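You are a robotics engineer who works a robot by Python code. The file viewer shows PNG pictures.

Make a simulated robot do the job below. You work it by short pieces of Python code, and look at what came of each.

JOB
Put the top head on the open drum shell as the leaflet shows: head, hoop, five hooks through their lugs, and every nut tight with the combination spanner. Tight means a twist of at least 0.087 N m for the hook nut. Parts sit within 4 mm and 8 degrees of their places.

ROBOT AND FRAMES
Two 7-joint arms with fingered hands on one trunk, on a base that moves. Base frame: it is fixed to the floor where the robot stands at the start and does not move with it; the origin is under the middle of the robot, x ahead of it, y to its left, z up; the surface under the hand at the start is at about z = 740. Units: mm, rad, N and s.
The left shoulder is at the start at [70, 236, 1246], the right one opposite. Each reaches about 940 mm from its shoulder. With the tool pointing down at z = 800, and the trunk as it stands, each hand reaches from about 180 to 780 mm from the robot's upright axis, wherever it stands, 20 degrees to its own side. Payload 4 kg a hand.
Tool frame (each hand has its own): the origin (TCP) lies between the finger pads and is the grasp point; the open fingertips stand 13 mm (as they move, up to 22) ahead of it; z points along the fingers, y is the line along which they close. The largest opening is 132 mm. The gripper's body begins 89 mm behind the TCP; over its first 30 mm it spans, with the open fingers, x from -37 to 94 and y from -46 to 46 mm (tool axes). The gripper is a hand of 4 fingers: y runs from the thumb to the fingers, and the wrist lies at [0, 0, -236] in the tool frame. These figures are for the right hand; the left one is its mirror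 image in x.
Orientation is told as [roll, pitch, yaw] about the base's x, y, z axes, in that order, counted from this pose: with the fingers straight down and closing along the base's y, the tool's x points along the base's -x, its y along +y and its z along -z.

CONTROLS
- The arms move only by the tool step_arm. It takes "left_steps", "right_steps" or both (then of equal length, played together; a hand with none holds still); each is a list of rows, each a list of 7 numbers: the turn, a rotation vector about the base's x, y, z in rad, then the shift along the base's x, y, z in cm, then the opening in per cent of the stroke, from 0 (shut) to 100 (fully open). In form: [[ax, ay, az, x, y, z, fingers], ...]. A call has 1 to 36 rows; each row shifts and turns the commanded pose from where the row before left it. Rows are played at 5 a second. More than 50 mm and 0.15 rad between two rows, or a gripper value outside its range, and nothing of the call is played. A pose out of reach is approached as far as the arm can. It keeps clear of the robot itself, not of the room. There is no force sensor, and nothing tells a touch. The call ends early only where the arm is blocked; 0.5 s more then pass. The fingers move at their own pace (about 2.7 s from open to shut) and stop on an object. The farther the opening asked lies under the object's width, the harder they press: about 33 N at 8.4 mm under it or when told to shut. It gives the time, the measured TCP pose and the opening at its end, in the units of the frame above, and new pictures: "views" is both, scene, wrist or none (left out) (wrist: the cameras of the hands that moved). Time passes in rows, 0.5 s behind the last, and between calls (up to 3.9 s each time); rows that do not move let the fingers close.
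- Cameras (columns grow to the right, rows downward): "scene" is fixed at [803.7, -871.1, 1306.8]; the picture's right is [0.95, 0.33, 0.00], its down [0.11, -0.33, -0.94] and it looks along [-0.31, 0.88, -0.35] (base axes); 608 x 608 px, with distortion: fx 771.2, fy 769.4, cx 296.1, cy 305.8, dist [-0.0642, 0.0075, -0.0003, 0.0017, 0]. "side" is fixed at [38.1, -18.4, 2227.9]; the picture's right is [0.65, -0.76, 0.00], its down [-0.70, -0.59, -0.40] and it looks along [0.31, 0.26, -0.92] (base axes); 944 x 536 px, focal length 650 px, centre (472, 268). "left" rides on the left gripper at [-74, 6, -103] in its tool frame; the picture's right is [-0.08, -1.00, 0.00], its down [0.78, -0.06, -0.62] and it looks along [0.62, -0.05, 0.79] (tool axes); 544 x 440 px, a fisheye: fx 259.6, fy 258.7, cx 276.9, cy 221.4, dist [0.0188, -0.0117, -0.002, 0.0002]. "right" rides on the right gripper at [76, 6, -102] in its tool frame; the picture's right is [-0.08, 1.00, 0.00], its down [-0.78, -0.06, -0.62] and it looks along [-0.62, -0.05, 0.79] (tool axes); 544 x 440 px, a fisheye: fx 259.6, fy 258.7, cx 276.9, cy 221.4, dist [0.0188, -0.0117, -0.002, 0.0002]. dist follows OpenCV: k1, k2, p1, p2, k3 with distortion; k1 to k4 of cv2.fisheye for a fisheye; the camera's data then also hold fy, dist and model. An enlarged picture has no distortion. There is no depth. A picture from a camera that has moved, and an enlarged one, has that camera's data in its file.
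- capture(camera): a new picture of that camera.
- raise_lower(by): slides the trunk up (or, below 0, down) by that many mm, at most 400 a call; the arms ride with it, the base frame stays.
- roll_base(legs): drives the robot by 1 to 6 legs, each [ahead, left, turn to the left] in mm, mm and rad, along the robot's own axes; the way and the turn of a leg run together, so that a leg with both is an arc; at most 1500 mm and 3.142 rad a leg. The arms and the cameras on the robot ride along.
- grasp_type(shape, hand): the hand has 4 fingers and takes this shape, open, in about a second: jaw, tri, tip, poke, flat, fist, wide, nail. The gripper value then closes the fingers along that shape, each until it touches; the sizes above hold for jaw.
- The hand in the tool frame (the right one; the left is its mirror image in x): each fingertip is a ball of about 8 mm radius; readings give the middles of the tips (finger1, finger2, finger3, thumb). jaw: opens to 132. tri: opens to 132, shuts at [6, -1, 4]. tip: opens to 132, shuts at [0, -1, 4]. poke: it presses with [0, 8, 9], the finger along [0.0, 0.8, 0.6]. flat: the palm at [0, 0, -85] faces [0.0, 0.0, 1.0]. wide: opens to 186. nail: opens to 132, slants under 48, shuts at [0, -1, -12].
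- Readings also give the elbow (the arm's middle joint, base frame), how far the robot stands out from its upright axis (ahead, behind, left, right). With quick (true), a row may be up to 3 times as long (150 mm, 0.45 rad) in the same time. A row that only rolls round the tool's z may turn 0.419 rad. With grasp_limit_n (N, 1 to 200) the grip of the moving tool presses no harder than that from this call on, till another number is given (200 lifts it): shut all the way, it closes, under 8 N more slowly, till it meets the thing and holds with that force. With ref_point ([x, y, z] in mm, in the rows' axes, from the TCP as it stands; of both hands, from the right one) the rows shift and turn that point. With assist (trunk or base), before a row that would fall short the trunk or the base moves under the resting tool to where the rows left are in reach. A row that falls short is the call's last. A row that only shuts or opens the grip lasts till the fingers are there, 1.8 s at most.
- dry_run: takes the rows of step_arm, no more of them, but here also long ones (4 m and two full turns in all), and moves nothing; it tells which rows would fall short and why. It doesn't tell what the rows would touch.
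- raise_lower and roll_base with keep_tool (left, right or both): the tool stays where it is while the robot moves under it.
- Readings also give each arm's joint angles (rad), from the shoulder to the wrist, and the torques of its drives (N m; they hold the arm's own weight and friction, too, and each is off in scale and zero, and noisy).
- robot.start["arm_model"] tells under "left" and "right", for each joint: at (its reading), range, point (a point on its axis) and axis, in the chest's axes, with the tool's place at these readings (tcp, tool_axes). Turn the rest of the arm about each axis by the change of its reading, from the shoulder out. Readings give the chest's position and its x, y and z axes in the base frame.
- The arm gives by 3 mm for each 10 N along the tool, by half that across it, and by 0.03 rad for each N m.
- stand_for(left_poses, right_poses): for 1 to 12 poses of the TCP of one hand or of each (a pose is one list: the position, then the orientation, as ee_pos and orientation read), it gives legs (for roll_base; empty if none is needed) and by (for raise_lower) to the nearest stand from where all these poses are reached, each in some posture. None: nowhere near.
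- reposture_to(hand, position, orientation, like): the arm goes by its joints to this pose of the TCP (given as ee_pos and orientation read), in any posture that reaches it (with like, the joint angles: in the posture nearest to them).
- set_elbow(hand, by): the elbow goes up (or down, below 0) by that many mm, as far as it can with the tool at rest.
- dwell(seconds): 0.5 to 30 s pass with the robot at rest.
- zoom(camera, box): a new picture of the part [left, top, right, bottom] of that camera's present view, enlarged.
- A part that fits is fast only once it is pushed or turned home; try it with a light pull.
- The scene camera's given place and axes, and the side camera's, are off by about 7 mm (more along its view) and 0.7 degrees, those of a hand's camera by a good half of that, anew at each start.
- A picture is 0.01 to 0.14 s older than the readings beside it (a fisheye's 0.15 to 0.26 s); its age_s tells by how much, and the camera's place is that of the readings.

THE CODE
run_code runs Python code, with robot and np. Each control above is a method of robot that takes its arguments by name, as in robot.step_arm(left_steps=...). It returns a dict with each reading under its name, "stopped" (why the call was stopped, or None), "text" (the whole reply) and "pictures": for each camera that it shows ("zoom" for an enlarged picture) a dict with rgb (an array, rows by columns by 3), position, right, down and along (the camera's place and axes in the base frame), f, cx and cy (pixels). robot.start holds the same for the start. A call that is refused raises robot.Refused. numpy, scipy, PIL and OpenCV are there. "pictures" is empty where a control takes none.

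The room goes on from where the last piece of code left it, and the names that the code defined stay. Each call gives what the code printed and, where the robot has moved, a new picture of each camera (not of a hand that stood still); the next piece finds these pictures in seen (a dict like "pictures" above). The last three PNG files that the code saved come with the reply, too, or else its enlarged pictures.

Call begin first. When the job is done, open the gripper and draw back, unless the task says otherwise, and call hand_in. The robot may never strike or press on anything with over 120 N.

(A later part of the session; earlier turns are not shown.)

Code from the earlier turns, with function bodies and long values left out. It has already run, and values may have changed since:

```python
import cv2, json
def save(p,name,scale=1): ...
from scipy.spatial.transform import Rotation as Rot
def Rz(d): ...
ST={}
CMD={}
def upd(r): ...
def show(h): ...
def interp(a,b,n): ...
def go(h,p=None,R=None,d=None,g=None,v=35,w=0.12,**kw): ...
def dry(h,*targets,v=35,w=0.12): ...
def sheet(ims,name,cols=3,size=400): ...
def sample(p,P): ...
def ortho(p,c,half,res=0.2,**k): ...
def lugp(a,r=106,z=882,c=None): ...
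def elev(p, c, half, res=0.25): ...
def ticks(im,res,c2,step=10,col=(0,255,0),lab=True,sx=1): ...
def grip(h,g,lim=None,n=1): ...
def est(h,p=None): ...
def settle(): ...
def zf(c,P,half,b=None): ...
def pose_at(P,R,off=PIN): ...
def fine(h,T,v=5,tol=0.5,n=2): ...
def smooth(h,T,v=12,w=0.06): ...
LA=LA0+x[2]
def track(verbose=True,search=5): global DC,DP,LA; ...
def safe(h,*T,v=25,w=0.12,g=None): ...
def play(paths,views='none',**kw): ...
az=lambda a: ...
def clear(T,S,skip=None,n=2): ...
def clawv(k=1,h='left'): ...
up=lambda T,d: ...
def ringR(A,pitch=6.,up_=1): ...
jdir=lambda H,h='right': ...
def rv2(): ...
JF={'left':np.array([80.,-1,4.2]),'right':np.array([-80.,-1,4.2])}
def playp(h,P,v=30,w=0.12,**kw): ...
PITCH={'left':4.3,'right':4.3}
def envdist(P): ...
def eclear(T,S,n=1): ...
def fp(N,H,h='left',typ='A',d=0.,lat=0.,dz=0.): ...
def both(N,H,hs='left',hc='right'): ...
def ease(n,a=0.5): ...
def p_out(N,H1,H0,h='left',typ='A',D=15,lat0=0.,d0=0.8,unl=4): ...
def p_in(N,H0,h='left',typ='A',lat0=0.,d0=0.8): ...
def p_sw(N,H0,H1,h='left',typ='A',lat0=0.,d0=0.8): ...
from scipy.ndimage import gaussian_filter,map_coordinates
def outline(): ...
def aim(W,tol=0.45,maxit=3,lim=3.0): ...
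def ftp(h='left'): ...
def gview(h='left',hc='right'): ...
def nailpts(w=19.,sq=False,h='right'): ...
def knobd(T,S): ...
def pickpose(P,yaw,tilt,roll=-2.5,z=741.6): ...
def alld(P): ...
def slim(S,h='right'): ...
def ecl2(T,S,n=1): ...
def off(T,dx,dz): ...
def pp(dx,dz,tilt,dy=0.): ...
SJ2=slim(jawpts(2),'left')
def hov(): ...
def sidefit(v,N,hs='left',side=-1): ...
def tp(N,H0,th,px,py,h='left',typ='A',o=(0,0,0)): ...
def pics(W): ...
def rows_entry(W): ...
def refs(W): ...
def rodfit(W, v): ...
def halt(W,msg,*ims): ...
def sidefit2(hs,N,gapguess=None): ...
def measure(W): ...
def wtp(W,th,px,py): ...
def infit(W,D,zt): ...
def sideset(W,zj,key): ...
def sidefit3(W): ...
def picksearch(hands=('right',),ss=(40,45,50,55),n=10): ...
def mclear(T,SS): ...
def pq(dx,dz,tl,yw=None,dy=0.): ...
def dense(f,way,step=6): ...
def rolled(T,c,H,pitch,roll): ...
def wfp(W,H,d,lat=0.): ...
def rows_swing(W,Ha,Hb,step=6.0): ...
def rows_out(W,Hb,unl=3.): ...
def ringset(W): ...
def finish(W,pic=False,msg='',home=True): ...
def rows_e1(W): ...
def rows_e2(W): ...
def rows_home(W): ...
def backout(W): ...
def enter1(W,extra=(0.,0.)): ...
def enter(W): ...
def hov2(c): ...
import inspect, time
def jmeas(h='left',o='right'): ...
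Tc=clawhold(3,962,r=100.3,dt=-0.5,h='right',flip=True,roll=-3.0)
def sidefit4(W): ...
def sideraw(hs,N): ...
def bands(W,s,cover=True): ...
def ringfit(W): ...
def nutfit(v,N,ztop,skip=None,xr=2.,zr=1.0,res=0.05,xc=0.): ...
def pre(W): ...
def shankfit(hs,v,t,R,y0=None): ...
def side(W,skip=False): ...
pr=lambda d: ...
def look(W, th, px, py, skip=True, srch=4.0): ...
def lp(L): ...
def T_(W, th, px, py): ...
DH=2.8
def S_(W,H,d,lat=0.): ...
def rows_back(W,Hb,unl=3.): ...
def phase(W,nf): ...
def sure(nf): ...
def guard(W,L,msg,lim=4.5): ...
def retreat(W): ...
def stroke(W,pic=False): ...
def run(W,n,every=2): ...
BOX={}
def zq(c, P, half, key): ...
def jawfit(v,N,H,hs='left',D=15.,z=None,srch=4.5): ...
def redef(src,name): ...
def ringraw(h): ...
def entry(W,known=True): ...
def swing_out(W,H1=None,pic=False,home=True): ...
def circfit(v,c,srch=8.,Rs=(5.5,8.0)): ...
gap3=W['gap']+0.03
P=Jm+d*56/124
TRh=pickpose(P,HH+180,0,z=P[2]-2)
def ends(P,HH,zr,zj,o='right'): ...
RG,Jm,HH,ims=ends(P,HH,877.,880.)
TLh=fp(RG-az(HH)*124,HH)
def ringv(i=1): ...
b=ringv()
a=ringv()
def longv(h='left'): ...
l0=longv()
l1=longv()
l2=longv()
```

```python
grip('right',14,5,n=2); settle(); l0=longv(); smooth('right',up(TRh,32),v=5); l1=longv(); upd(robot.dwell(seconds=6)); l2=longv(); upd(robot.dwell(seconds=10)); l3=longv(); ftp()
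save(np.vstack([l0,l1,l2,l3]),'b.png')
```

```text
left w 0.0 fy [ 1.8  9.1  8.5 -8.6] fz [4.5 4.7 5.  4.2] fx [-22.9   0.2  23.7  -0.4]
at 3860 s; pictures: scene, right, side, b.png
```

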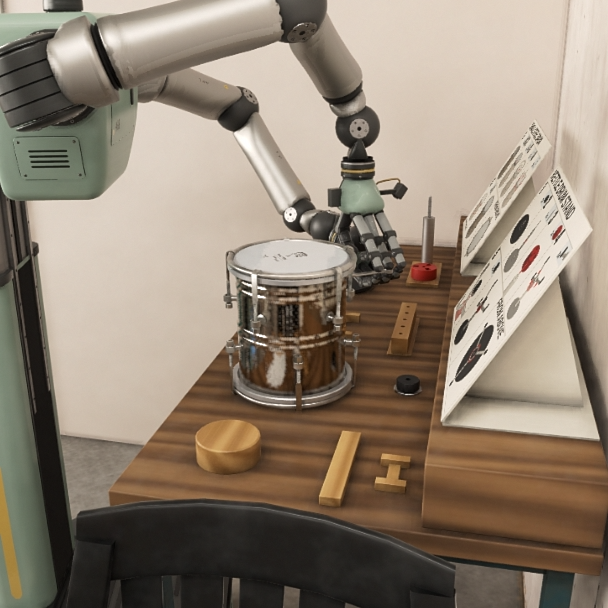

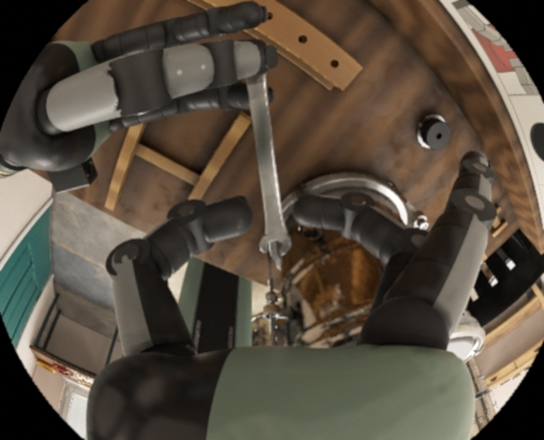

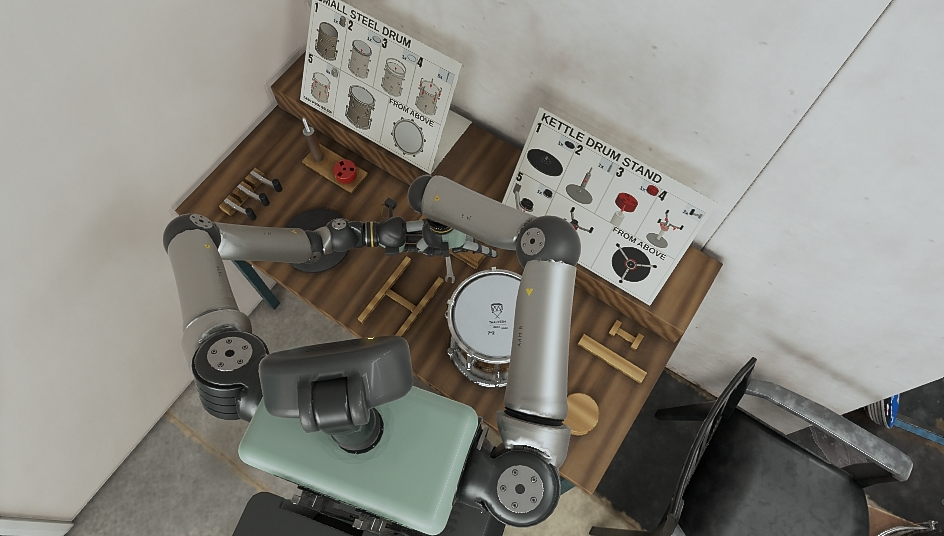

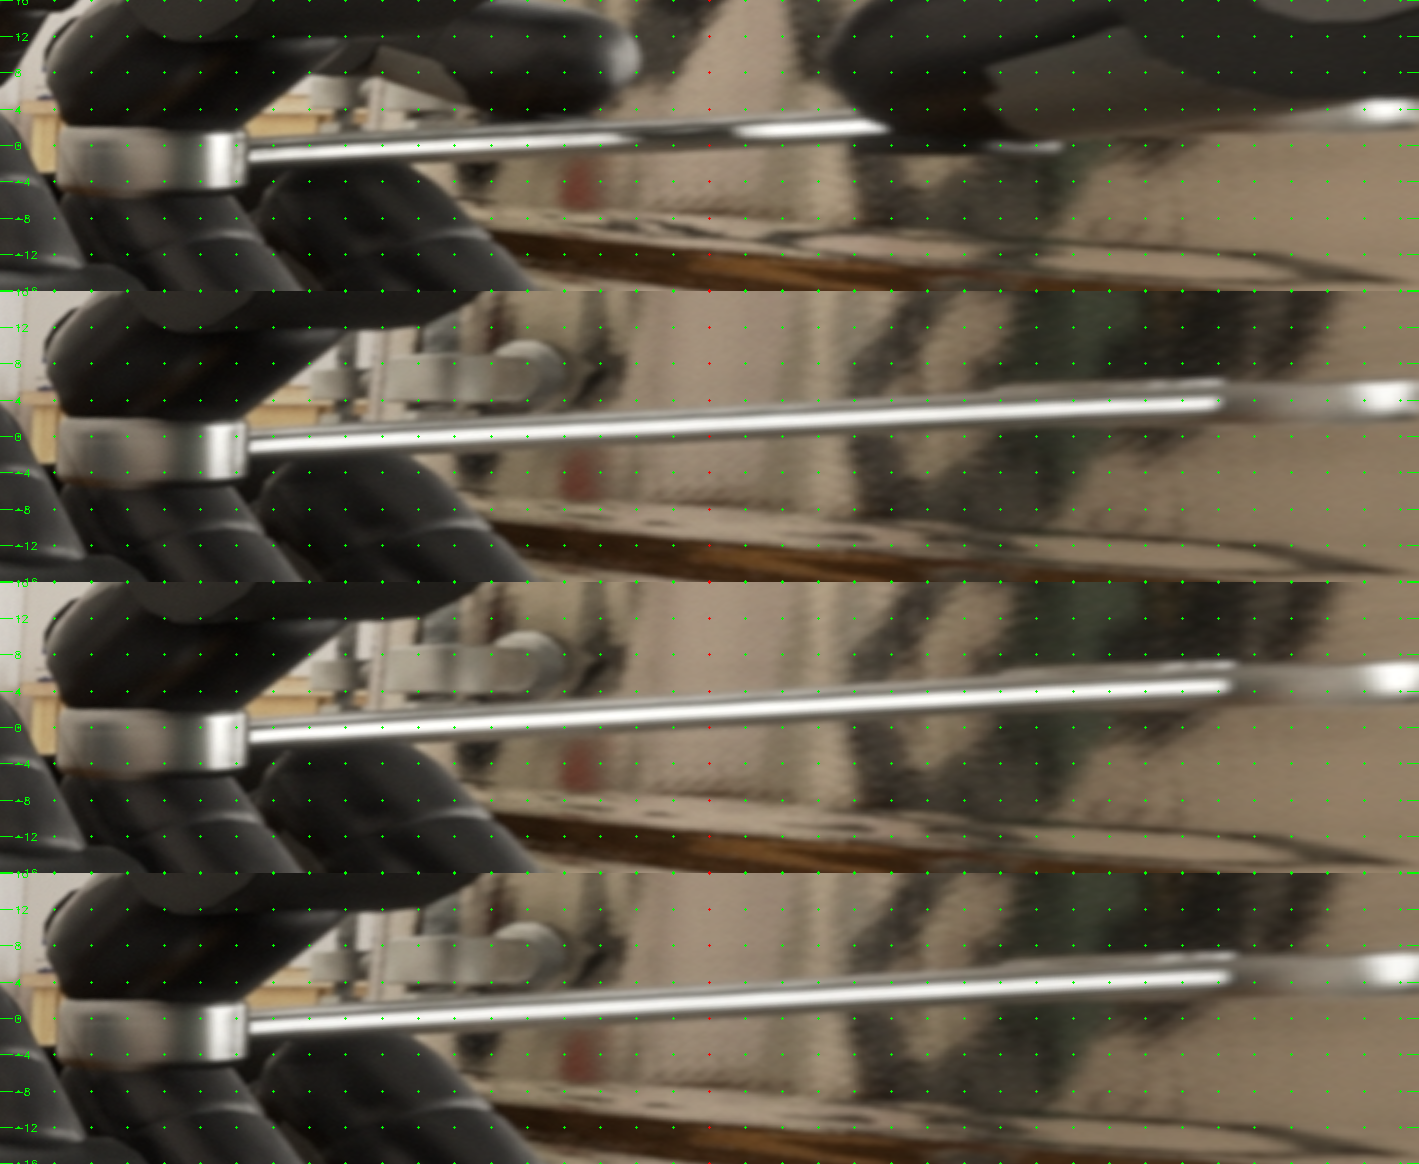

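```python
RT={'left':np.array([0,1.5,4.3]),'right':np.array([0,1.5,4.3])}
def fpose(N,H,h,typ='A',J=None,pitch=5.4,tilt=0.):
    # jaw centre J (tool frame) at N, spanner level with its handle toward H; typ A: wrist at H+90
    J=JF[h] if J is None else J; A=H-90 if typ=='A' else H+90
    up_=1 if (h=='right')==(typ=='A') else -1; R=ringR(A,pitch,up_)
    a=R@(J-RT[h]); a/=np.linalg.norm(a); b=-az(H); w=np.cross(a,b); R=Rot.from_rotvec(w*np.arcsin(min(np.linalg.norm(w),1))/(np.linalg.norm(w)+1e-12)).as_matrix()@R
    return pose_at(N,R,J)
def shankfit(hs,v,t,R,y0=None):
    J=JF[hs]; sg=np.sign(J[0]); res=0.08; xm=abs(J[0])-45; xs=np.arange(xm-15,xm+15,0.25); yr=RT[hs][1]; Lr=xm-sg*RT[hs][0]; La=abs(J[0]-RT[hs][0]); yc=yr+(J[1]-yr)*Lr/La; ys=np.arange(-9,9,res); zn=RT[hs][2]+(J[2]-RT[hs][2])*Lr/La-5.3
    Q=np.stack(np.broadcast_arrays(sg*xs[None],yc+ys[:,None],zn),-1); im=sample(v,t+Q@R.T); I=im.astype(float); nrm=gaussian_filter(I.mean(-1),(3,2))+40
    g=np.sqrt(np.linalg.norm(gaussian_filter(I,(1.6,1.5,0),order=(1,0,0)),axis=-1)/nrm*100); best=(-9,); off=np.arange(-5.5,5.5,0.04); Ig=np.log(I.mean(-1)+20)
    for sl in np.radians(np.round(np.degrees((J[1]-yr)/La)*2)/2+np.arange(-4.5,4.6,0.5)):
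        pr=np.mean([np.interp(ys+sl*(x-xm),ys,g[:,i]) for i,x in enumerate(xs)],0); at=lambda y: np.interp(y,ys,pr)
        A=np.array([np.interp(ys+sl*(x-xm),ys,Ig[:,i]) for i,x in enumerate(xs)]); va=np.sqrt(np.abs(A[6:]-A[:-6]).mean(0)); vt=lambda y: np.interp(y,ys,va)
        ins=np.mean([vt(off+d) for d in (-1.4,-1,0,1,1.4)],0); out=(vt(off-2.4)+vt(off+2.4))/2
        pen=1.2*np.maximum(np.abs(np.degrees((yc+off-yr)/Lr-sl))-0.6,0)+(0 if y0 is None else 0.45*np.maximum(np.abs(yc+off-y0)-0.8,0))
        for th in (3.5,3.7,3.9):
            a,b=at(off-th/2)-0.6*at(off-th/2-0.7),at(off+th/2)-0.6*at(off+th/2+0.7)
            s=1.5*np.minimum(a,b)+0.25*(a+b)+6*(out-ins)-pen; i=s.argmax()
            if s[i]>best[0]: best=(s[i],off[i],sl,th)
    s,o,sl,th=best; im=cv2.resize(im,None,fx=3.125,fy=1,interpolation=cv2.INTER_CUBIC)
    for x in xm+np.array([-13,-7,0,7,13]):
        for e in (-th/2,th/2): cv2.circle(im,(int((x-xs[0])/0.08),int(round((o+sl*(x-xm)+e+9)/res))),1,(0,255,0),-1)
    y55=yc+o; yj=yr+(y55-yr)*La/Lr
    return dict(s=s,y55=y55,sl=np.degrees(sl),sl2=np.degrees((y55-yr)/Lr),th=th,yj=yj,im=im,P=t+R@[J[0],yj,J[2]-5.3])
def jcal(h='left',o='right',apply=True):
    t,R=est(h); J=JF[h]; sg=np.sign(J[0]); vs=zf(h,t+R@J-R[:,0]*sg*9,35); k=shankfit(h,vs,t,R); J0=t+R@[J[0],k['yj'],J[2]]; J0[2]=k['P'][2]
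    a=R@(RT[h]-J); H=np.degrees(np.arctan2(a[1],a[0])); j=jdir(H,h); vt=zf(o,J0,28); f=jawfit(vt,J0+j*15,H,h,z=J0[2]+2.15,srch=7)
    Jm=J0-j*f['dep']+Rz(90)@j*f['lat']; Jt=R.T@(Jm-t); print('J',Jt,pr(k),pr(f),'cam above jaws',round(vs['position'][2]-J0[2],1))
    if apply: JF[h]=np.array([J[0],Jt[1],Jt[2]])
    return [k['im'],f['im'],ticks(elev(vs,Jm,20,0.05),0.05,Jm[2],2)]
JF['left']=np.array([123.5,-5.3,4.3]); ims=jcal(); print(JF)
smooth('left',fp(Jm,HH),v=2); settle(); ims+=jcal(); sheet(ims,'a.png',3,560); show('left')
```

```text
J [121.726  -5.959   7.327] {'s': 4.67, 'y55': -2.72, 'sl': -2.5, 'sl2': -3.08, 'th': 3.9, 'yj': -5.14, 'P': [428.24, 383.77, 881.21]} {'lat': 2.56, 'dep': 2.48, 'ang': 0.5, 's': 2.46} cam above jaws -0.6
{'left': array([123.5  ,  -5.959,   7.327]), 'right': array([-80. ,  -1. ,   4.2])}
J [122.684  -5.481   7.79 ] {'s': 5.52, 'y55': -2.62, 'sl': -3.0, 'sl2': -3.01, 'th': 3.9, 'yj': -4.98, 'P': [430.85, 384.77, 879.06]} {'lat': 0.32, 'dep': 0.88, 'ang': 0.0, 's': 2.86} cam above jaws 11.0
left pos [519.2 470.6 882. ] ori [-84.569  -3.552  43.201] w 0.0 err [-0.091  0.027  0.094] [ 0.083 -0.261  0.012] q [ 1.187  0.862 -2.114  1.527  0.621  0.487 -1.936]
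at 3862 s; pictures: scene, left, side, a.png
```

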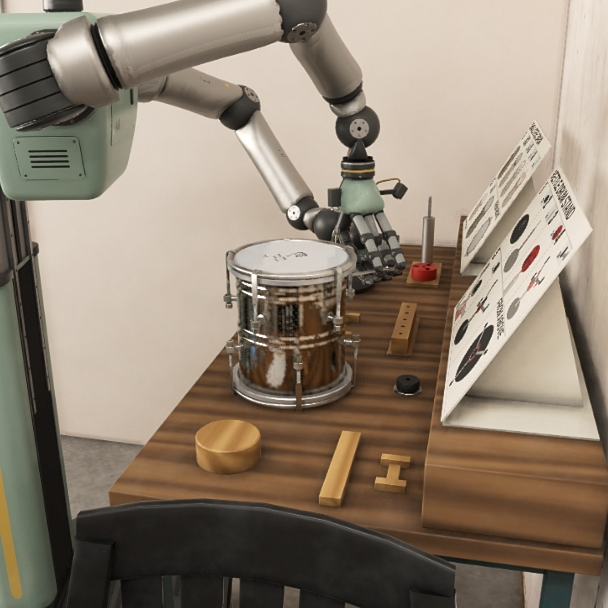

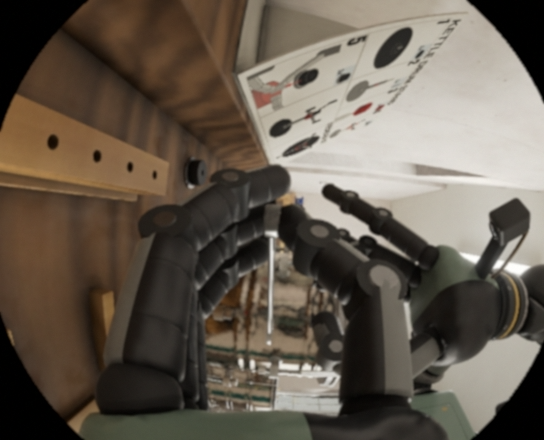

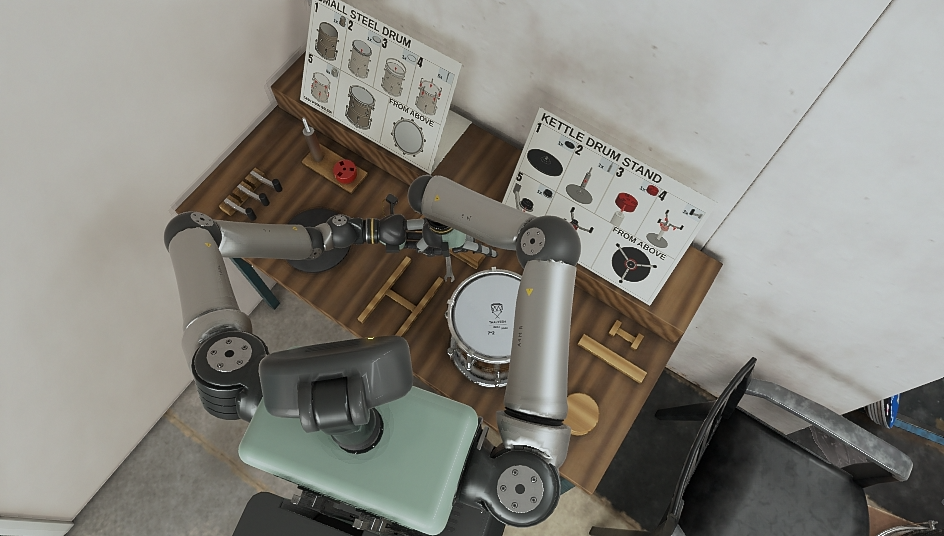

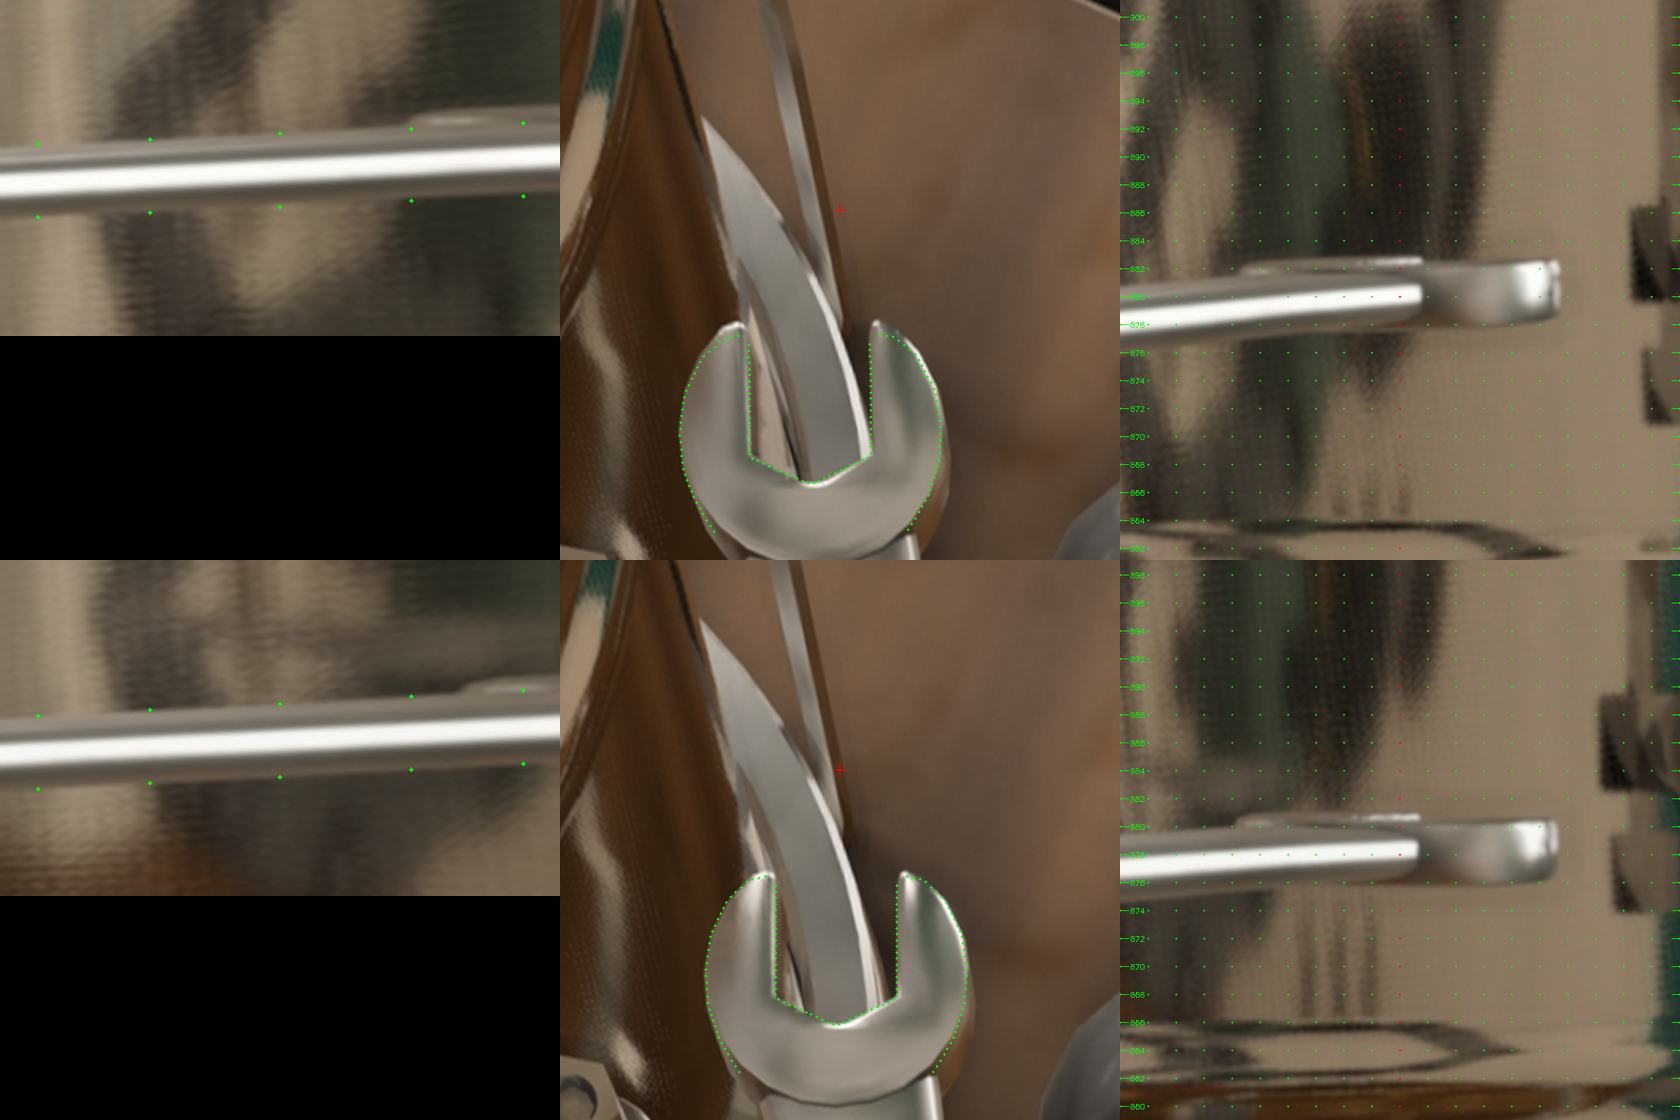

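```python
PITCH['left']=4.; JF['left']=np.array([123.2,-4.8,7.6])
def spanpts(h='left'):
    a,b=RT[h],JF[h]; return np.array([[*(a+(b-a)*s),6.] for s in np.linspace(0.1,0.8,8)])
SW=np.r_[SJ2,spanpts()]; N3=lugp(LA[3],105.8,873.2)
for H in (5,10,15,20,25,85,90,95,100,105):
    o=[]
    for d_ in (3,17): T=fp(N3,H,d=d_); o+=[clear(T,SJ2,n=1)[0][:2],ecl2(T,SW)[0][:2]]
    print(H,o)
for H in (15,100): print(dry('left',fp(N3,50,d=17),fp(N3,(50+H)/2,d=17),fp(N3,H,d=17),fp(N3,H,d=3)))
print(SJ2[-8:].round(0))
```

```text
5 [(88.0, 'lug3'), (0.2, 'shelf'), (98.4, 'low2'), (-0.8, 'shelf')]
10 [(87.9, 'lug3'), (2.5, 'shelf'), (101.5, 'lug3'), (-0.8, 'shelf')]
15 [(87.9, 'lug3'), (6.5, 'shelf'), (101.4, 'lug3'), (-0.8, 'shelf')]
20 [(87.9, 'lug3'), (12.1, 'shelf'), (101.4, 'lug3'), (1.1, 'shelf')]
25 [(87.8, 'lug3'), (18.4, 'shelf'), (101.3, 'lug3'), (6.5, 'shelf')]
85 [(46.0, 'lug4'), (71.0, 'H'), (59.7, 'lug4'), (70.9, 'H')]
90 [(35.1, 'lug4'), (71.2, 'H'), (49.0, 'lug4'), (70.9, 'H')]
95 [(24.3, 'lug4'), (71.7, 'H'), (38.1, 'lug4'), (70.9, 'H')]
100 [(14.0, 'lug4'), (72.1, 'H'), (27.6, 'lug4'), (71.0, 'H')]
105 [(4.6, 'lug4'), (72.1, 'H'), (17.6, 'lug4'), (71.4, 'H')]
every row is in reach
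left fingertips at the last pose, as now bent (base frame): [[636.0, 336.0, 874.0], [614.0, 331.0, 866.0], [591.0, 326.0, 866.0], [613.0, 330.0, 883.0]]
every row is in reach
left fingertips at the last pose, as now bent (base frame): [[466.0, 446.0, 874.0], [470.0, 424.0, 866.0], [473.0, 401.0, 866.0], [470.0, 423.0, 883.0]]
[[   0.    0. -205.   24.]
 [   0.    0. -236.   40.]
 [  50.   -4. -113.   12.]
 [  50.   -4. -128.   12.]
 [  50.    4. -113.   12.]
 [  50.    4. -128.   12.]
 [ -79.    6. -111.   10.]
 [ -85.    6. -120.   10.]]
at 3862 s; pictures: scene, side
```

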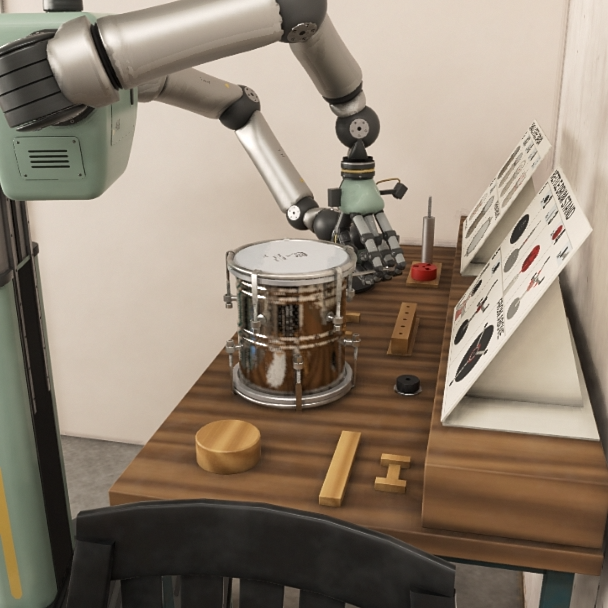

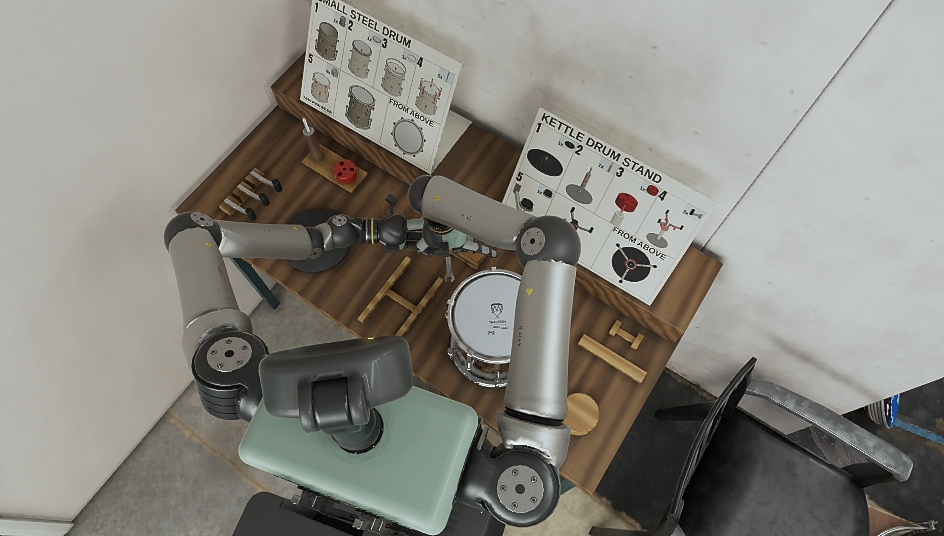

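```python
TILT={'left':2.5,'right':0.}
redef(inspect.getsource(fpose).replace("b=-az(H);","b=-az(H)*np.cos(np.radians(TILT[h]))-[0,0,np.sin(np.radians(TILT[h]))];"),'fpose')
def spanpts(h='left'):
    a,b=RT[h],JF[h]; return np.array([[*b,13.]]+[[*(b+(a-b)*s),5.5] for s in np.linspace(0.16,0.9,7)])
SW=np.r_[SJ2,spanpts()]
print([(H,ecl2(fp(N3,H,d=15),SW)[0][:2],clear(fp(N3,H+80,d=3),SJ2,n=1)[0][:2]) for H in (15,20,25)])
def tp2(N,H0,th,px,py,h,typ,sg):
    ey=jdir(H0,h); ex=Rz(-90)@ey; e2=jdir(H0+sg*th,h); c=N+sg*px*ex+py*ey-(sg*5.2*(Rz(-90)@e2)+6.8*e2); return fp(c,H0+sg*th,h,typ),c
def NN(W): return W['N0']+[0,0,W['N'][2]-W['N0'][2]]
def T_(W,th,px,py):
    c=W['c']; return tp2(NN(W)+[0,0,c[2]],W['H0'],th,px+c[0],py+c[1],W['hs'],W['typ'],W['sg'])[0]
def look(W,th,px,py,skip=True,srch=5.):
    hs=W['hs']; sg=W['sg']; s=side(W,skip); H=W['H0']+sg*th; c=tp2(W['N0'],W['H0'],th,px,py,hs,W['typ'],sg)[1]
    v=zq(W['hc'],W['N0']-jdir(W['H1']-W['sw']+10*sg+5,hs)*9,37,('top',W['k'],W['hc'],W.get('id',0)))[0]
    f=jawfit(v,c+jdir(H,hs)*15,H,hs,z=s['zj']+2.15,srch=srch); rd,rs,ld,ls,et,er=rodfit(W,v)
    ey=jdir(W['H0'],hs); ex=sg*(Rz(-90)@ey); j=jdir(H,hs); e=-j*f['dep']+Rz(90)@j*f['lat']+np.radians(f['ang'])*(sg*5.2*j+6.8*Rz(90)@j)*0.7
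    u=et*(ld[0]+1.25*(rd[0]-ld[0]))+er*(ld[1]+1.25*(rd[1]-ld[1])) if rs>0.6 else et*ld[0]+er*ld[1]
    tip=np.array([px+(e-u-W['cal'])@ex,py+(e-u-W['cal'])@ey])
    return dict(tip=tip,e=np.array([e@ex,e@ey]),u=np.array([u@ex,u@ey]),f=f,s=s,ld=ld,rs=rs,v=v)
def guard(W,L,msg,lim=5.5):
    f,s=L['f'],L['s']; ft=np.array(ST[W['hs']+'_fingertips'])
    if f['s']<1.3 or s['sc']<2.5 or np.abs(L['e']).max()>lim or abs(f['ang']-W['ang0'])>5 or np.abs(L['ld']).max()>W.get('lugmax',1.0) or not 14<ft[1,1]-ft[3,1]<21: halt(W,'guard '+msg+' | '+lp(L)+' lug %s fy %s'%(L['ld'],ft[:,1]),f['im'],s['im'],s['k']['im'],s['nf']['im'])
BOX.clear(); safe('right',up(CMD['right'],70),up(Tc,45),v=20); track()
Ta=fp(N3,50,d=30,dz=-6); PP=interp(CMD['left'],Ta,8); print(min(clear(T,SW,n=1)[0][0] for T in PP),min(ecl2(T,SW)[0][0] for T in PP))
safe('left',Ta,v=15); print(fine('right',up(Tc,12),v=8)); print(fine('right',Tc,v=3)); grip('right',0,lim=7,n=3); settle()
W=dict(N=lugp(LA[3],105.6,879.8-gap3-4.5),H0=65.,H1=98.,hs='left',hc='right',typ='A',n=19,gap=gap3,sw=63.,ang0=0.,k=3,low=0.5,c=np.zeros(3),cal=np.zeros(3),sg=1,zb=-0.7,Hmin=24.,Hmax=101.,id=1)
W['N0']=W['N'].copy(); TH=18.
playp('left',[fp(W['N'],70,d=24),T_(W,TH+8,7,-14),T_(W,TH,7,-12)],v=8); refs(W); L=look(W,TH,7,-12,False); print(lp(L),pr(L['s']),pr(L['s']['nf'])); ftp()
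sheet([L['f']['im'],L['s']['im'],L['s']['k']['im'],L['s']['nf']['im'],clawv(3,'right')],'a.png',3,520)
```

```text
[(15, (5.8, 'shelf'), (23.8, 'lug4')), (20, (7.3, 'shelf'), (13.4, 'lug4')), (25, (11.5, 'shelf'), (4.0, 'lug4'))]
drum [413.551 227.413   1.098] change [-0.097 -0.134 -0.027] res 0.07 [0.77, 0.81, 0.93]
10.2 31.2
[-0.276  0.484  0.628]
[-0.336 -1.44  -0.771]
tip 7.2 -10.1 e 0.2 1.9 u -0.0 -0.0 z 870.7(4.0) a 0.0 s 2.7 ph 50(5.5,1.1) {'zl': 878.9, 'zr': 870.03, 'zj': 870.73, 'sc': 4.02, 'gap': 1.57} {'s': 5.48, 'mg': 1.09, 'x': 0.45, 'caz': 49.61, 'ca': 105.61, 'zt': 877.33}
left w 0.1 fy [ 2.5  8.8  8.3 -8.7] fz [4.1 4.9 4.6 3.6] fx [-22.8   0.1  22.8  -0.6]
at 3881 s; pictures: scene, right, left, side, a.png
```

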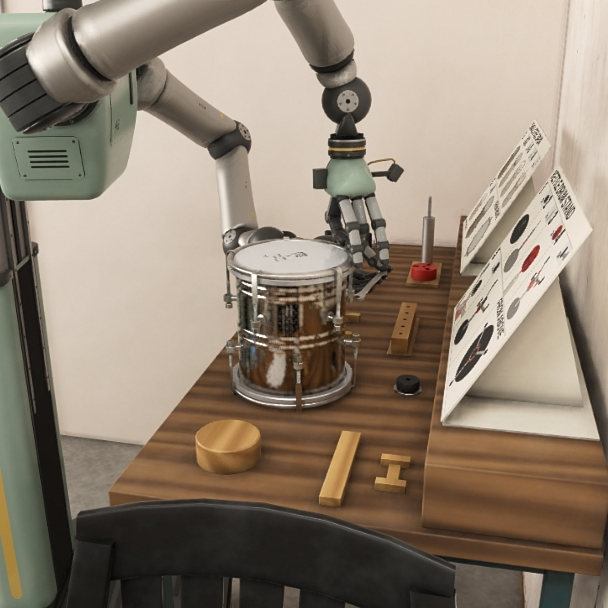

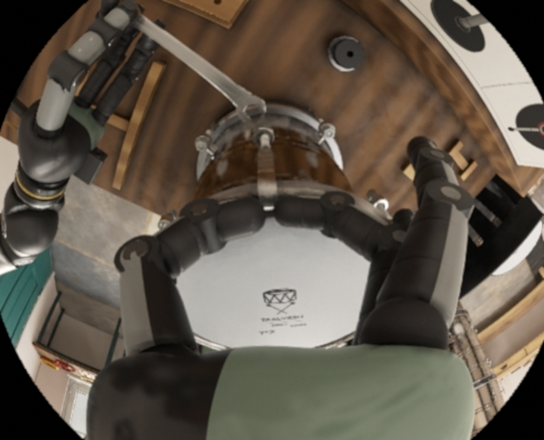

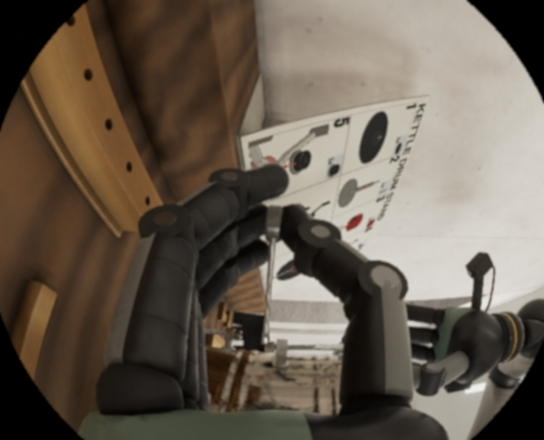

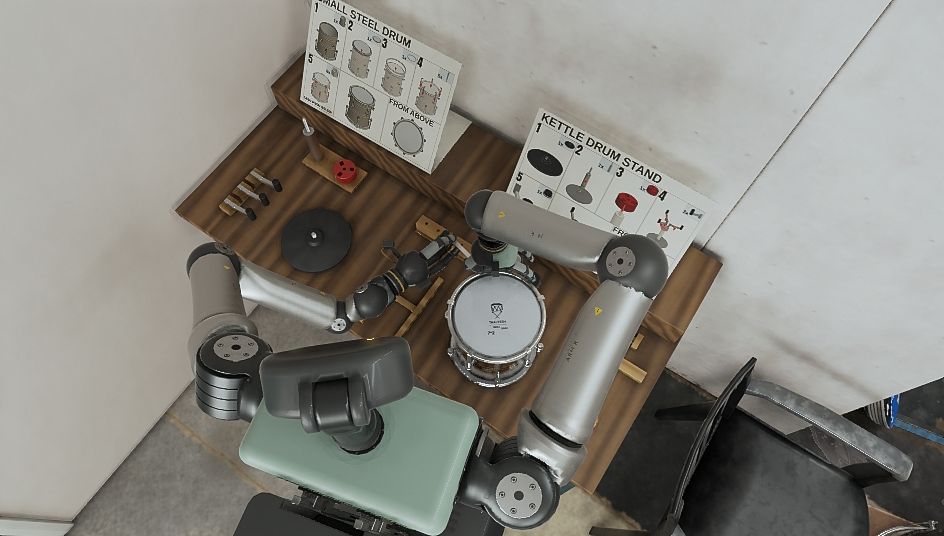

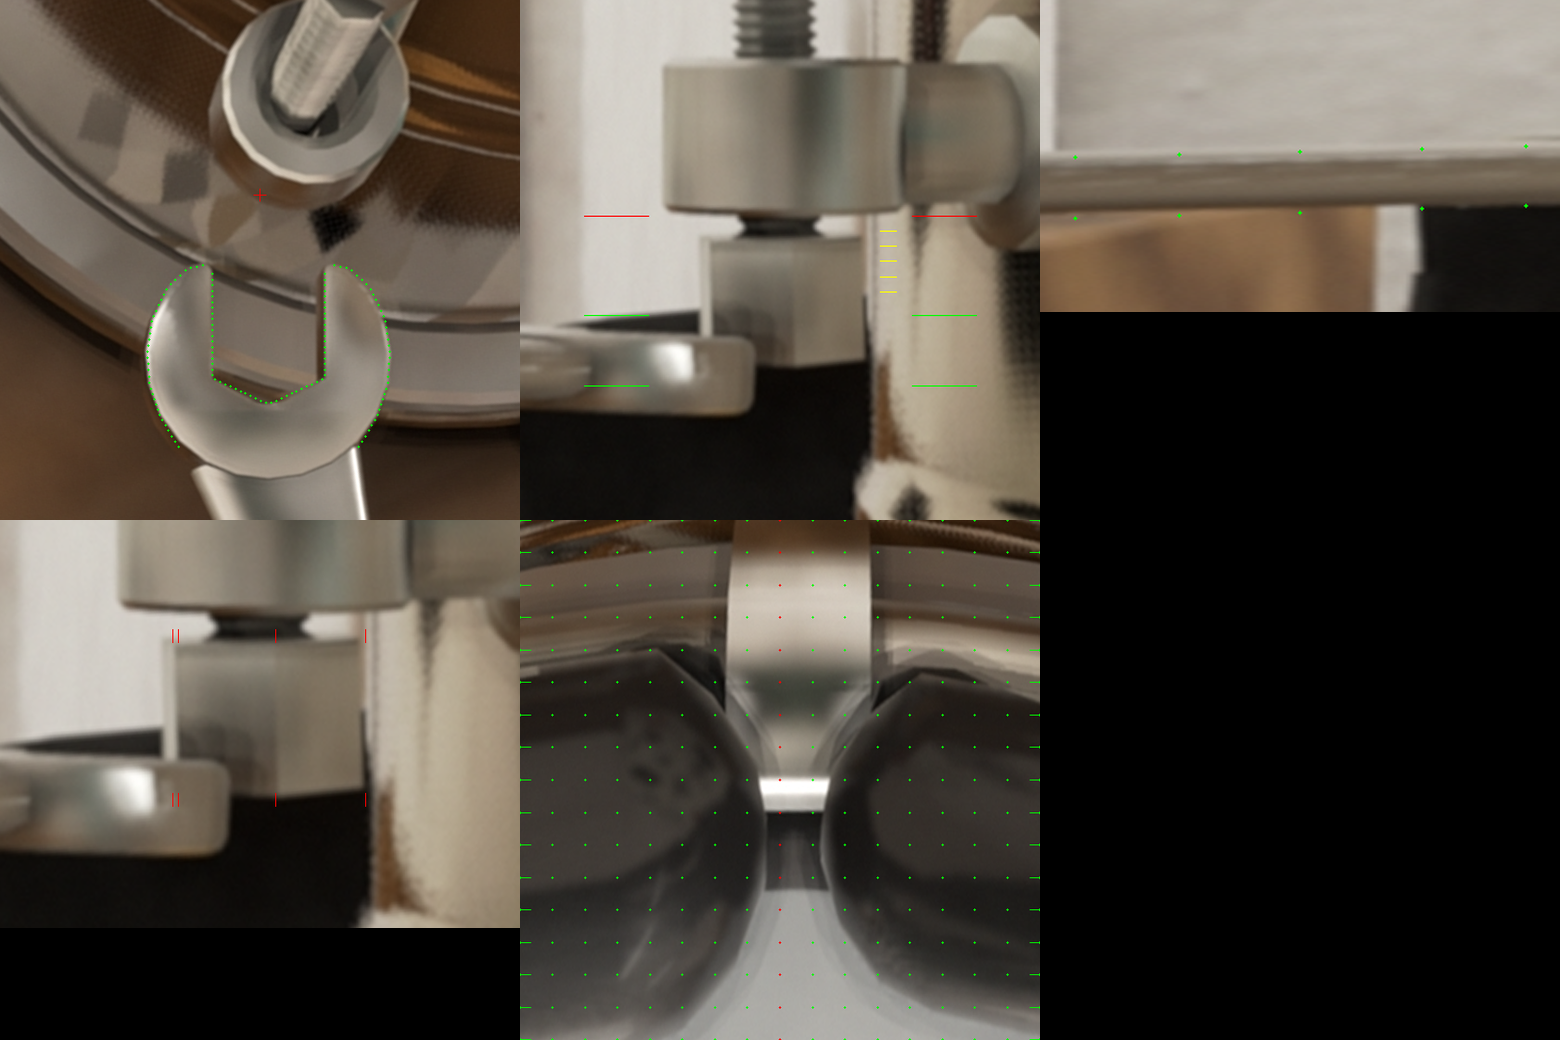

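```python
TILT['left']=0.; print(pr(L['s']['k']))
ey=jdir(66,'left'); ex=Rz(-90)@ey; W['cal']=-(0.4*ex+0.55*ey); W['H0']=66.5; W['zb']=-0.6; YT=-2.2; PRE=1.5
def entry(W,known=True):
    hs=W['hs']; sg=W['sg']; zt=lambda: 879.8-max(W['gap'],0)-4-W['low']; c=W['c']; msg='n%d g%.2f'%(W['n'],W['gap']); Y0=-12
    for k in range(3):
        L=look(W,TH,7.,Y0,True); nf=L['s']['nf']; dp=phase(W,nf); guard(W,L,msg)
        if not sure(nf) and not known:
            for a in (8,14):
                play({hs:[T_(W,TH+sg*a*q,7.,Y0-3) for q in (0.5,1,1)]}); nf=side(W,True)['nf']; play({hs:[T_(W,TH+sg*a*q,7.,Y0) for q in (0.5,0)]}); dp=phase(W,nf)
                if sure(nf): break
            else: halt(W,msg+' unsure '+lp(L),L['s']['nf']['im'],nf['im'])
        if sure(nf) and abs(dp)>4.5:
            lo=W['Hmin']+(TH if sg<0 else 0); H=(W['H0']+dp-lo)%60+lo; msg+=' rephase %.0f'%dp
            if H+max(sg*TH,8)>W['Hmax']: halt(W,msg+' H %.0f '%H+lp(L),nf['im'],L['s']['im'])
            Ho=W['H0']; m=int(abs(H-Ho)/6)+1; P=[]
            for s in ease(m+1,0.3): W['H0']=Ho+(H-Ho)*s; P.append(T_(W,TH,7.,Y0-1.5*np.sin(np.pi*s)))
            W['H0']=H; play({hs:P}); known=True; continue
        if sure(nf): W['H0']+=0.5*dp
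        break
    msg+='(%.1f) dp %.0f%s y55 %.1f'%(L['s']['gap'],dp,'' if sure(nf) else '?',W['y55']); W['L0']=L; b=W.setdefault('b',0.7); yf=YT-b
    e=np.array([7.,Y0])-L['tip']; c[:2]+=[0.8*e[0] if e[0]>0 else 0.5*e[0],0.8*e[1]]; c[2]+=0.7*np.clip(zt()-L['s']['zj'],-4,4); msg+=' e %.1f %.1f %.1f'%(*e,zt()-L['s']['zj'])
    x=7.2; y=yf; play({hs:[T_(W,TH,x,q) for q in (-10,-7,-4.6,y,y)]}); free=True
    for k in range(7):
        L=look(W,TH,7. if free else 5.,YT); guard(W,L,msg); tx,ty=L['tip']; dz=zt()-L['s']['zj']; msg+='| %.1f %.1f'%(tx,ty); W['L']=L; x0=x
        if abs(dz)>3.: msg+=' z%.1f'%dz
        if k==6: return False,msg+' no fit'
        if free:
            if tx<5.6 or abs(dz)>3.: x+=max(7-tx,0); c[2]+=0.7*dz; play({hs:[T_(W,TH,x,y)]*3}); continue
            y+=np.clip(yf-ty,-2,2); c[2]+=0.4*dz; x-=tx-5.2+PRE; free=False; first=True
            play({hs:[T_(W,TH,x0+(x-x0)*s,y) for s in (0.,0.4,0.75,1,1)]}); continue
        if first and 4.8<tx<5.7: W['b']=float(np.clip(b+0.3*(ty-YT),-0.5,2))
        first=False
        if 4.8<tx<5.65 and -0.75<ty-YT<0.65 and abs(dz)<3.2: break
        if tx>=5.65 and abs(ty-YT)<1.: x-=tx-5.2+0.8; y+=0.6*(YT-ty); play({hs:[T_(W,TH,x,y)]*3}); continue
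        x+=PRE+1.5+max(5.2-tx,0); y+=0.5*np.clip(YT-ty,-2,2); free=True; play({hs:[T_(W,TH,x0+(x-x0)*s,y) for s in (0.5,1,1)]})
    W['cm']=0.6*W.get('cm',c[:2])+0.4*c[:2]; y+=0.5*(YT-ty); fw=W.get('fw',0.8)
    play({hs:[T_(W,th,x-0.4*s,y+fw*s) for th,s in ((TH-3,0.1),(TH-7,0.35),(6,0.7),(2,0.9),(1,1))]}); x-=0.4; y+=fw; W['th']=0; hist=[]
    for k in range(4):
        L=look(W,1,5.,YT+0.5 if k==0 else -0.5); guard(W,L,msg); W['L']=L; nf=L['s']['nf']; dp=phase(W,nf); tx,ty=L['tip']; dz=zt()-L['s']['zj']
        msg+='| %s %.1f %.1f u %.1f %.1f dp %.0f%s'%('sq' if k==0 else 'in',tx,ty,*L['u'],dp,'' if sure(nf) else '?')
        if (sure(nf) and abs(dp)>7) or abs(tx-5.2)>0.8 or abs(dz)>3.5: return False,msg+' dz %.1f'%dz
        if ty>(-1.3 if sure(nf) else -0.9): break
        if k==3 or (k>0 and ty-hist[-1]<0.45): return False,msg+' blocked'
        hist.append(ty); d=1.7; play({hs:[T_(W,1,x,y+d*s) for s in (0.5,1)]}); y+=d
    msg+=' dz %.1f a %.1f'%(dz,L['f']['ang']); W['cd']=c[1]+(y-ty)*0.9; c[2]+=0.5*np.clip(dz,-2,2); W['xl']=sg*(5.2-x-c[0]); W['ty']=ty; W.pop('th')
    return True,msg
def swing_out(W,H1=None,pic=False,home=True):
    hs=W['hs']; H0=W['H0']; H1=W['H1'] if H1 is None else H1; n=max(2,int(np.ceil((H1-H0)/6.))); xl=np.clip(W.get('xl',0.5),-4,4); d0=6.8-W.get('ty',0.)
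    P=[S_(W,H0,DH+(d0-DH)*s,xl*q) for s,q in ((0.65,0.9),(0.3,0.7),(0,0.4))] if home else []
    P+=[S_(W,H0+(H1-H0)*s,DH) for s in ease(n,0.5)]; im=None
    if pic: play({hs:P}); im=side(W,True)['im']; P=[]
    else: P+=[P[-1]]
    dg=(H1-H0-3)/360; W['N']=W['N']+[0,0,min(dg,max(W['gap'],0))]; W['gap']-=dg; W['n']+=1; W['H0']=H1-W['sw']
    play({hs:P+rows_back(W,H1)}); return im
def rows_back(W,Hb,unl=3.):
    hs=W['hs']; P=[S_(W,Hb-unl,d) for d in (DH,DH+2,9,13,17)]; W['c'][:2]=W.get('cm',W['c'][:2]); Te=T_(W,TH,7.,-12); H=W['H0']+W['sg']*TH
    N=NN(W)+[0,0,W['c'][2]]; ce=Te[0]+Te[1]@JF[hs]; r0=-jdir(Hb-unl,hs)*17; r1=ce-N; r1[2]=0
    a0=np.degrees(np.arctan2(r0[1],r0[0])); da=(np.degrees(np.arctan2(r1[1],r1[0]))-a0+180)%360-180; n=max(2,int(np.ceil(abs(Hb-unl-H)/7.)))
    for s in ease(n,0.3): P.append(fp(N+az(a0+da*s)*(17*(1-s)+np.linalg.norm(r1)*s),Hb-unl+(H-Hb+unl)*s,hs,W['typ']))
    return P
def retreat(W):
    hs=W['hs']; th=W.pop('th',TH); P=[T_(W,th,x,y) for x,y in ((4.8,-3.5),(5.4,-6),(6,-9),(7,-12.5))]
    P+=[T_(W,a,7.,-12.5) for a in np.arange(th+6,TH,6.)]+[T_(W,TH,7.,-12)]*2; play({hs:P})
def run(W,n,every=2):
    ims=[]
    try:
        for i in range(n):
            im=stroke(W,(n-1-i)%every==0)
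            if im is not None: ims.append(im)
    finally: sheet(ims[-5:]+[W['L0']['s']['nf']['im'],W['L']['f']['im'],clawv(W['k'],W['hc'])],'a.png',4,380)
smooth('left',T_(W,TH,7,-12),v=3); good,msg=entry(W); print(good,msg); L=W['L']; ftp()
sheet([L['f']['im'],ticks(L['s']['nf']['im'],0.05,0,2,lab=False),L['s']['k']['im']],'a.png',3,560); print(pr(L['s']['nf']),lp(L))
```

```text
{'s': 4.02, 'y55': -1.04, 'sl': -1.5, 'sl2': -1.86, 'th': 3.5, 'yj': -2.5, 'P': [493.75, 318.68, 870.73]}
False n19 g1.97(1.6) dp 1 y55 -0.6 e -0.5 -1.6 3.6| 7.4 -2.0| 1.9 -6.1| 9.4 -3.5| 5.6 -1.0| 8.9 -1.7| 6.0 -2.2| 5.8 -1.8 no fit
left w 0.1 fy [ 2.5  8.8  7.9 -7.6] fz [4.1 4.9 4.8 3.8] fx [-22.8   0.1  22.7   0. ]
{'s': 4.28, 'mg': 1.78, 'x': 0.1, 'caz': 10.72, 'ca': 107.72, 'zt': 877.43} tip 5.8 -1.8 e 0.6 0.8 u 0.2 1.0 z 874.0(4.6) a -2.0 s 2.1 ph 11(4.3,1.8)
at 3894 s; pictures: scene, left, side, a.png
```

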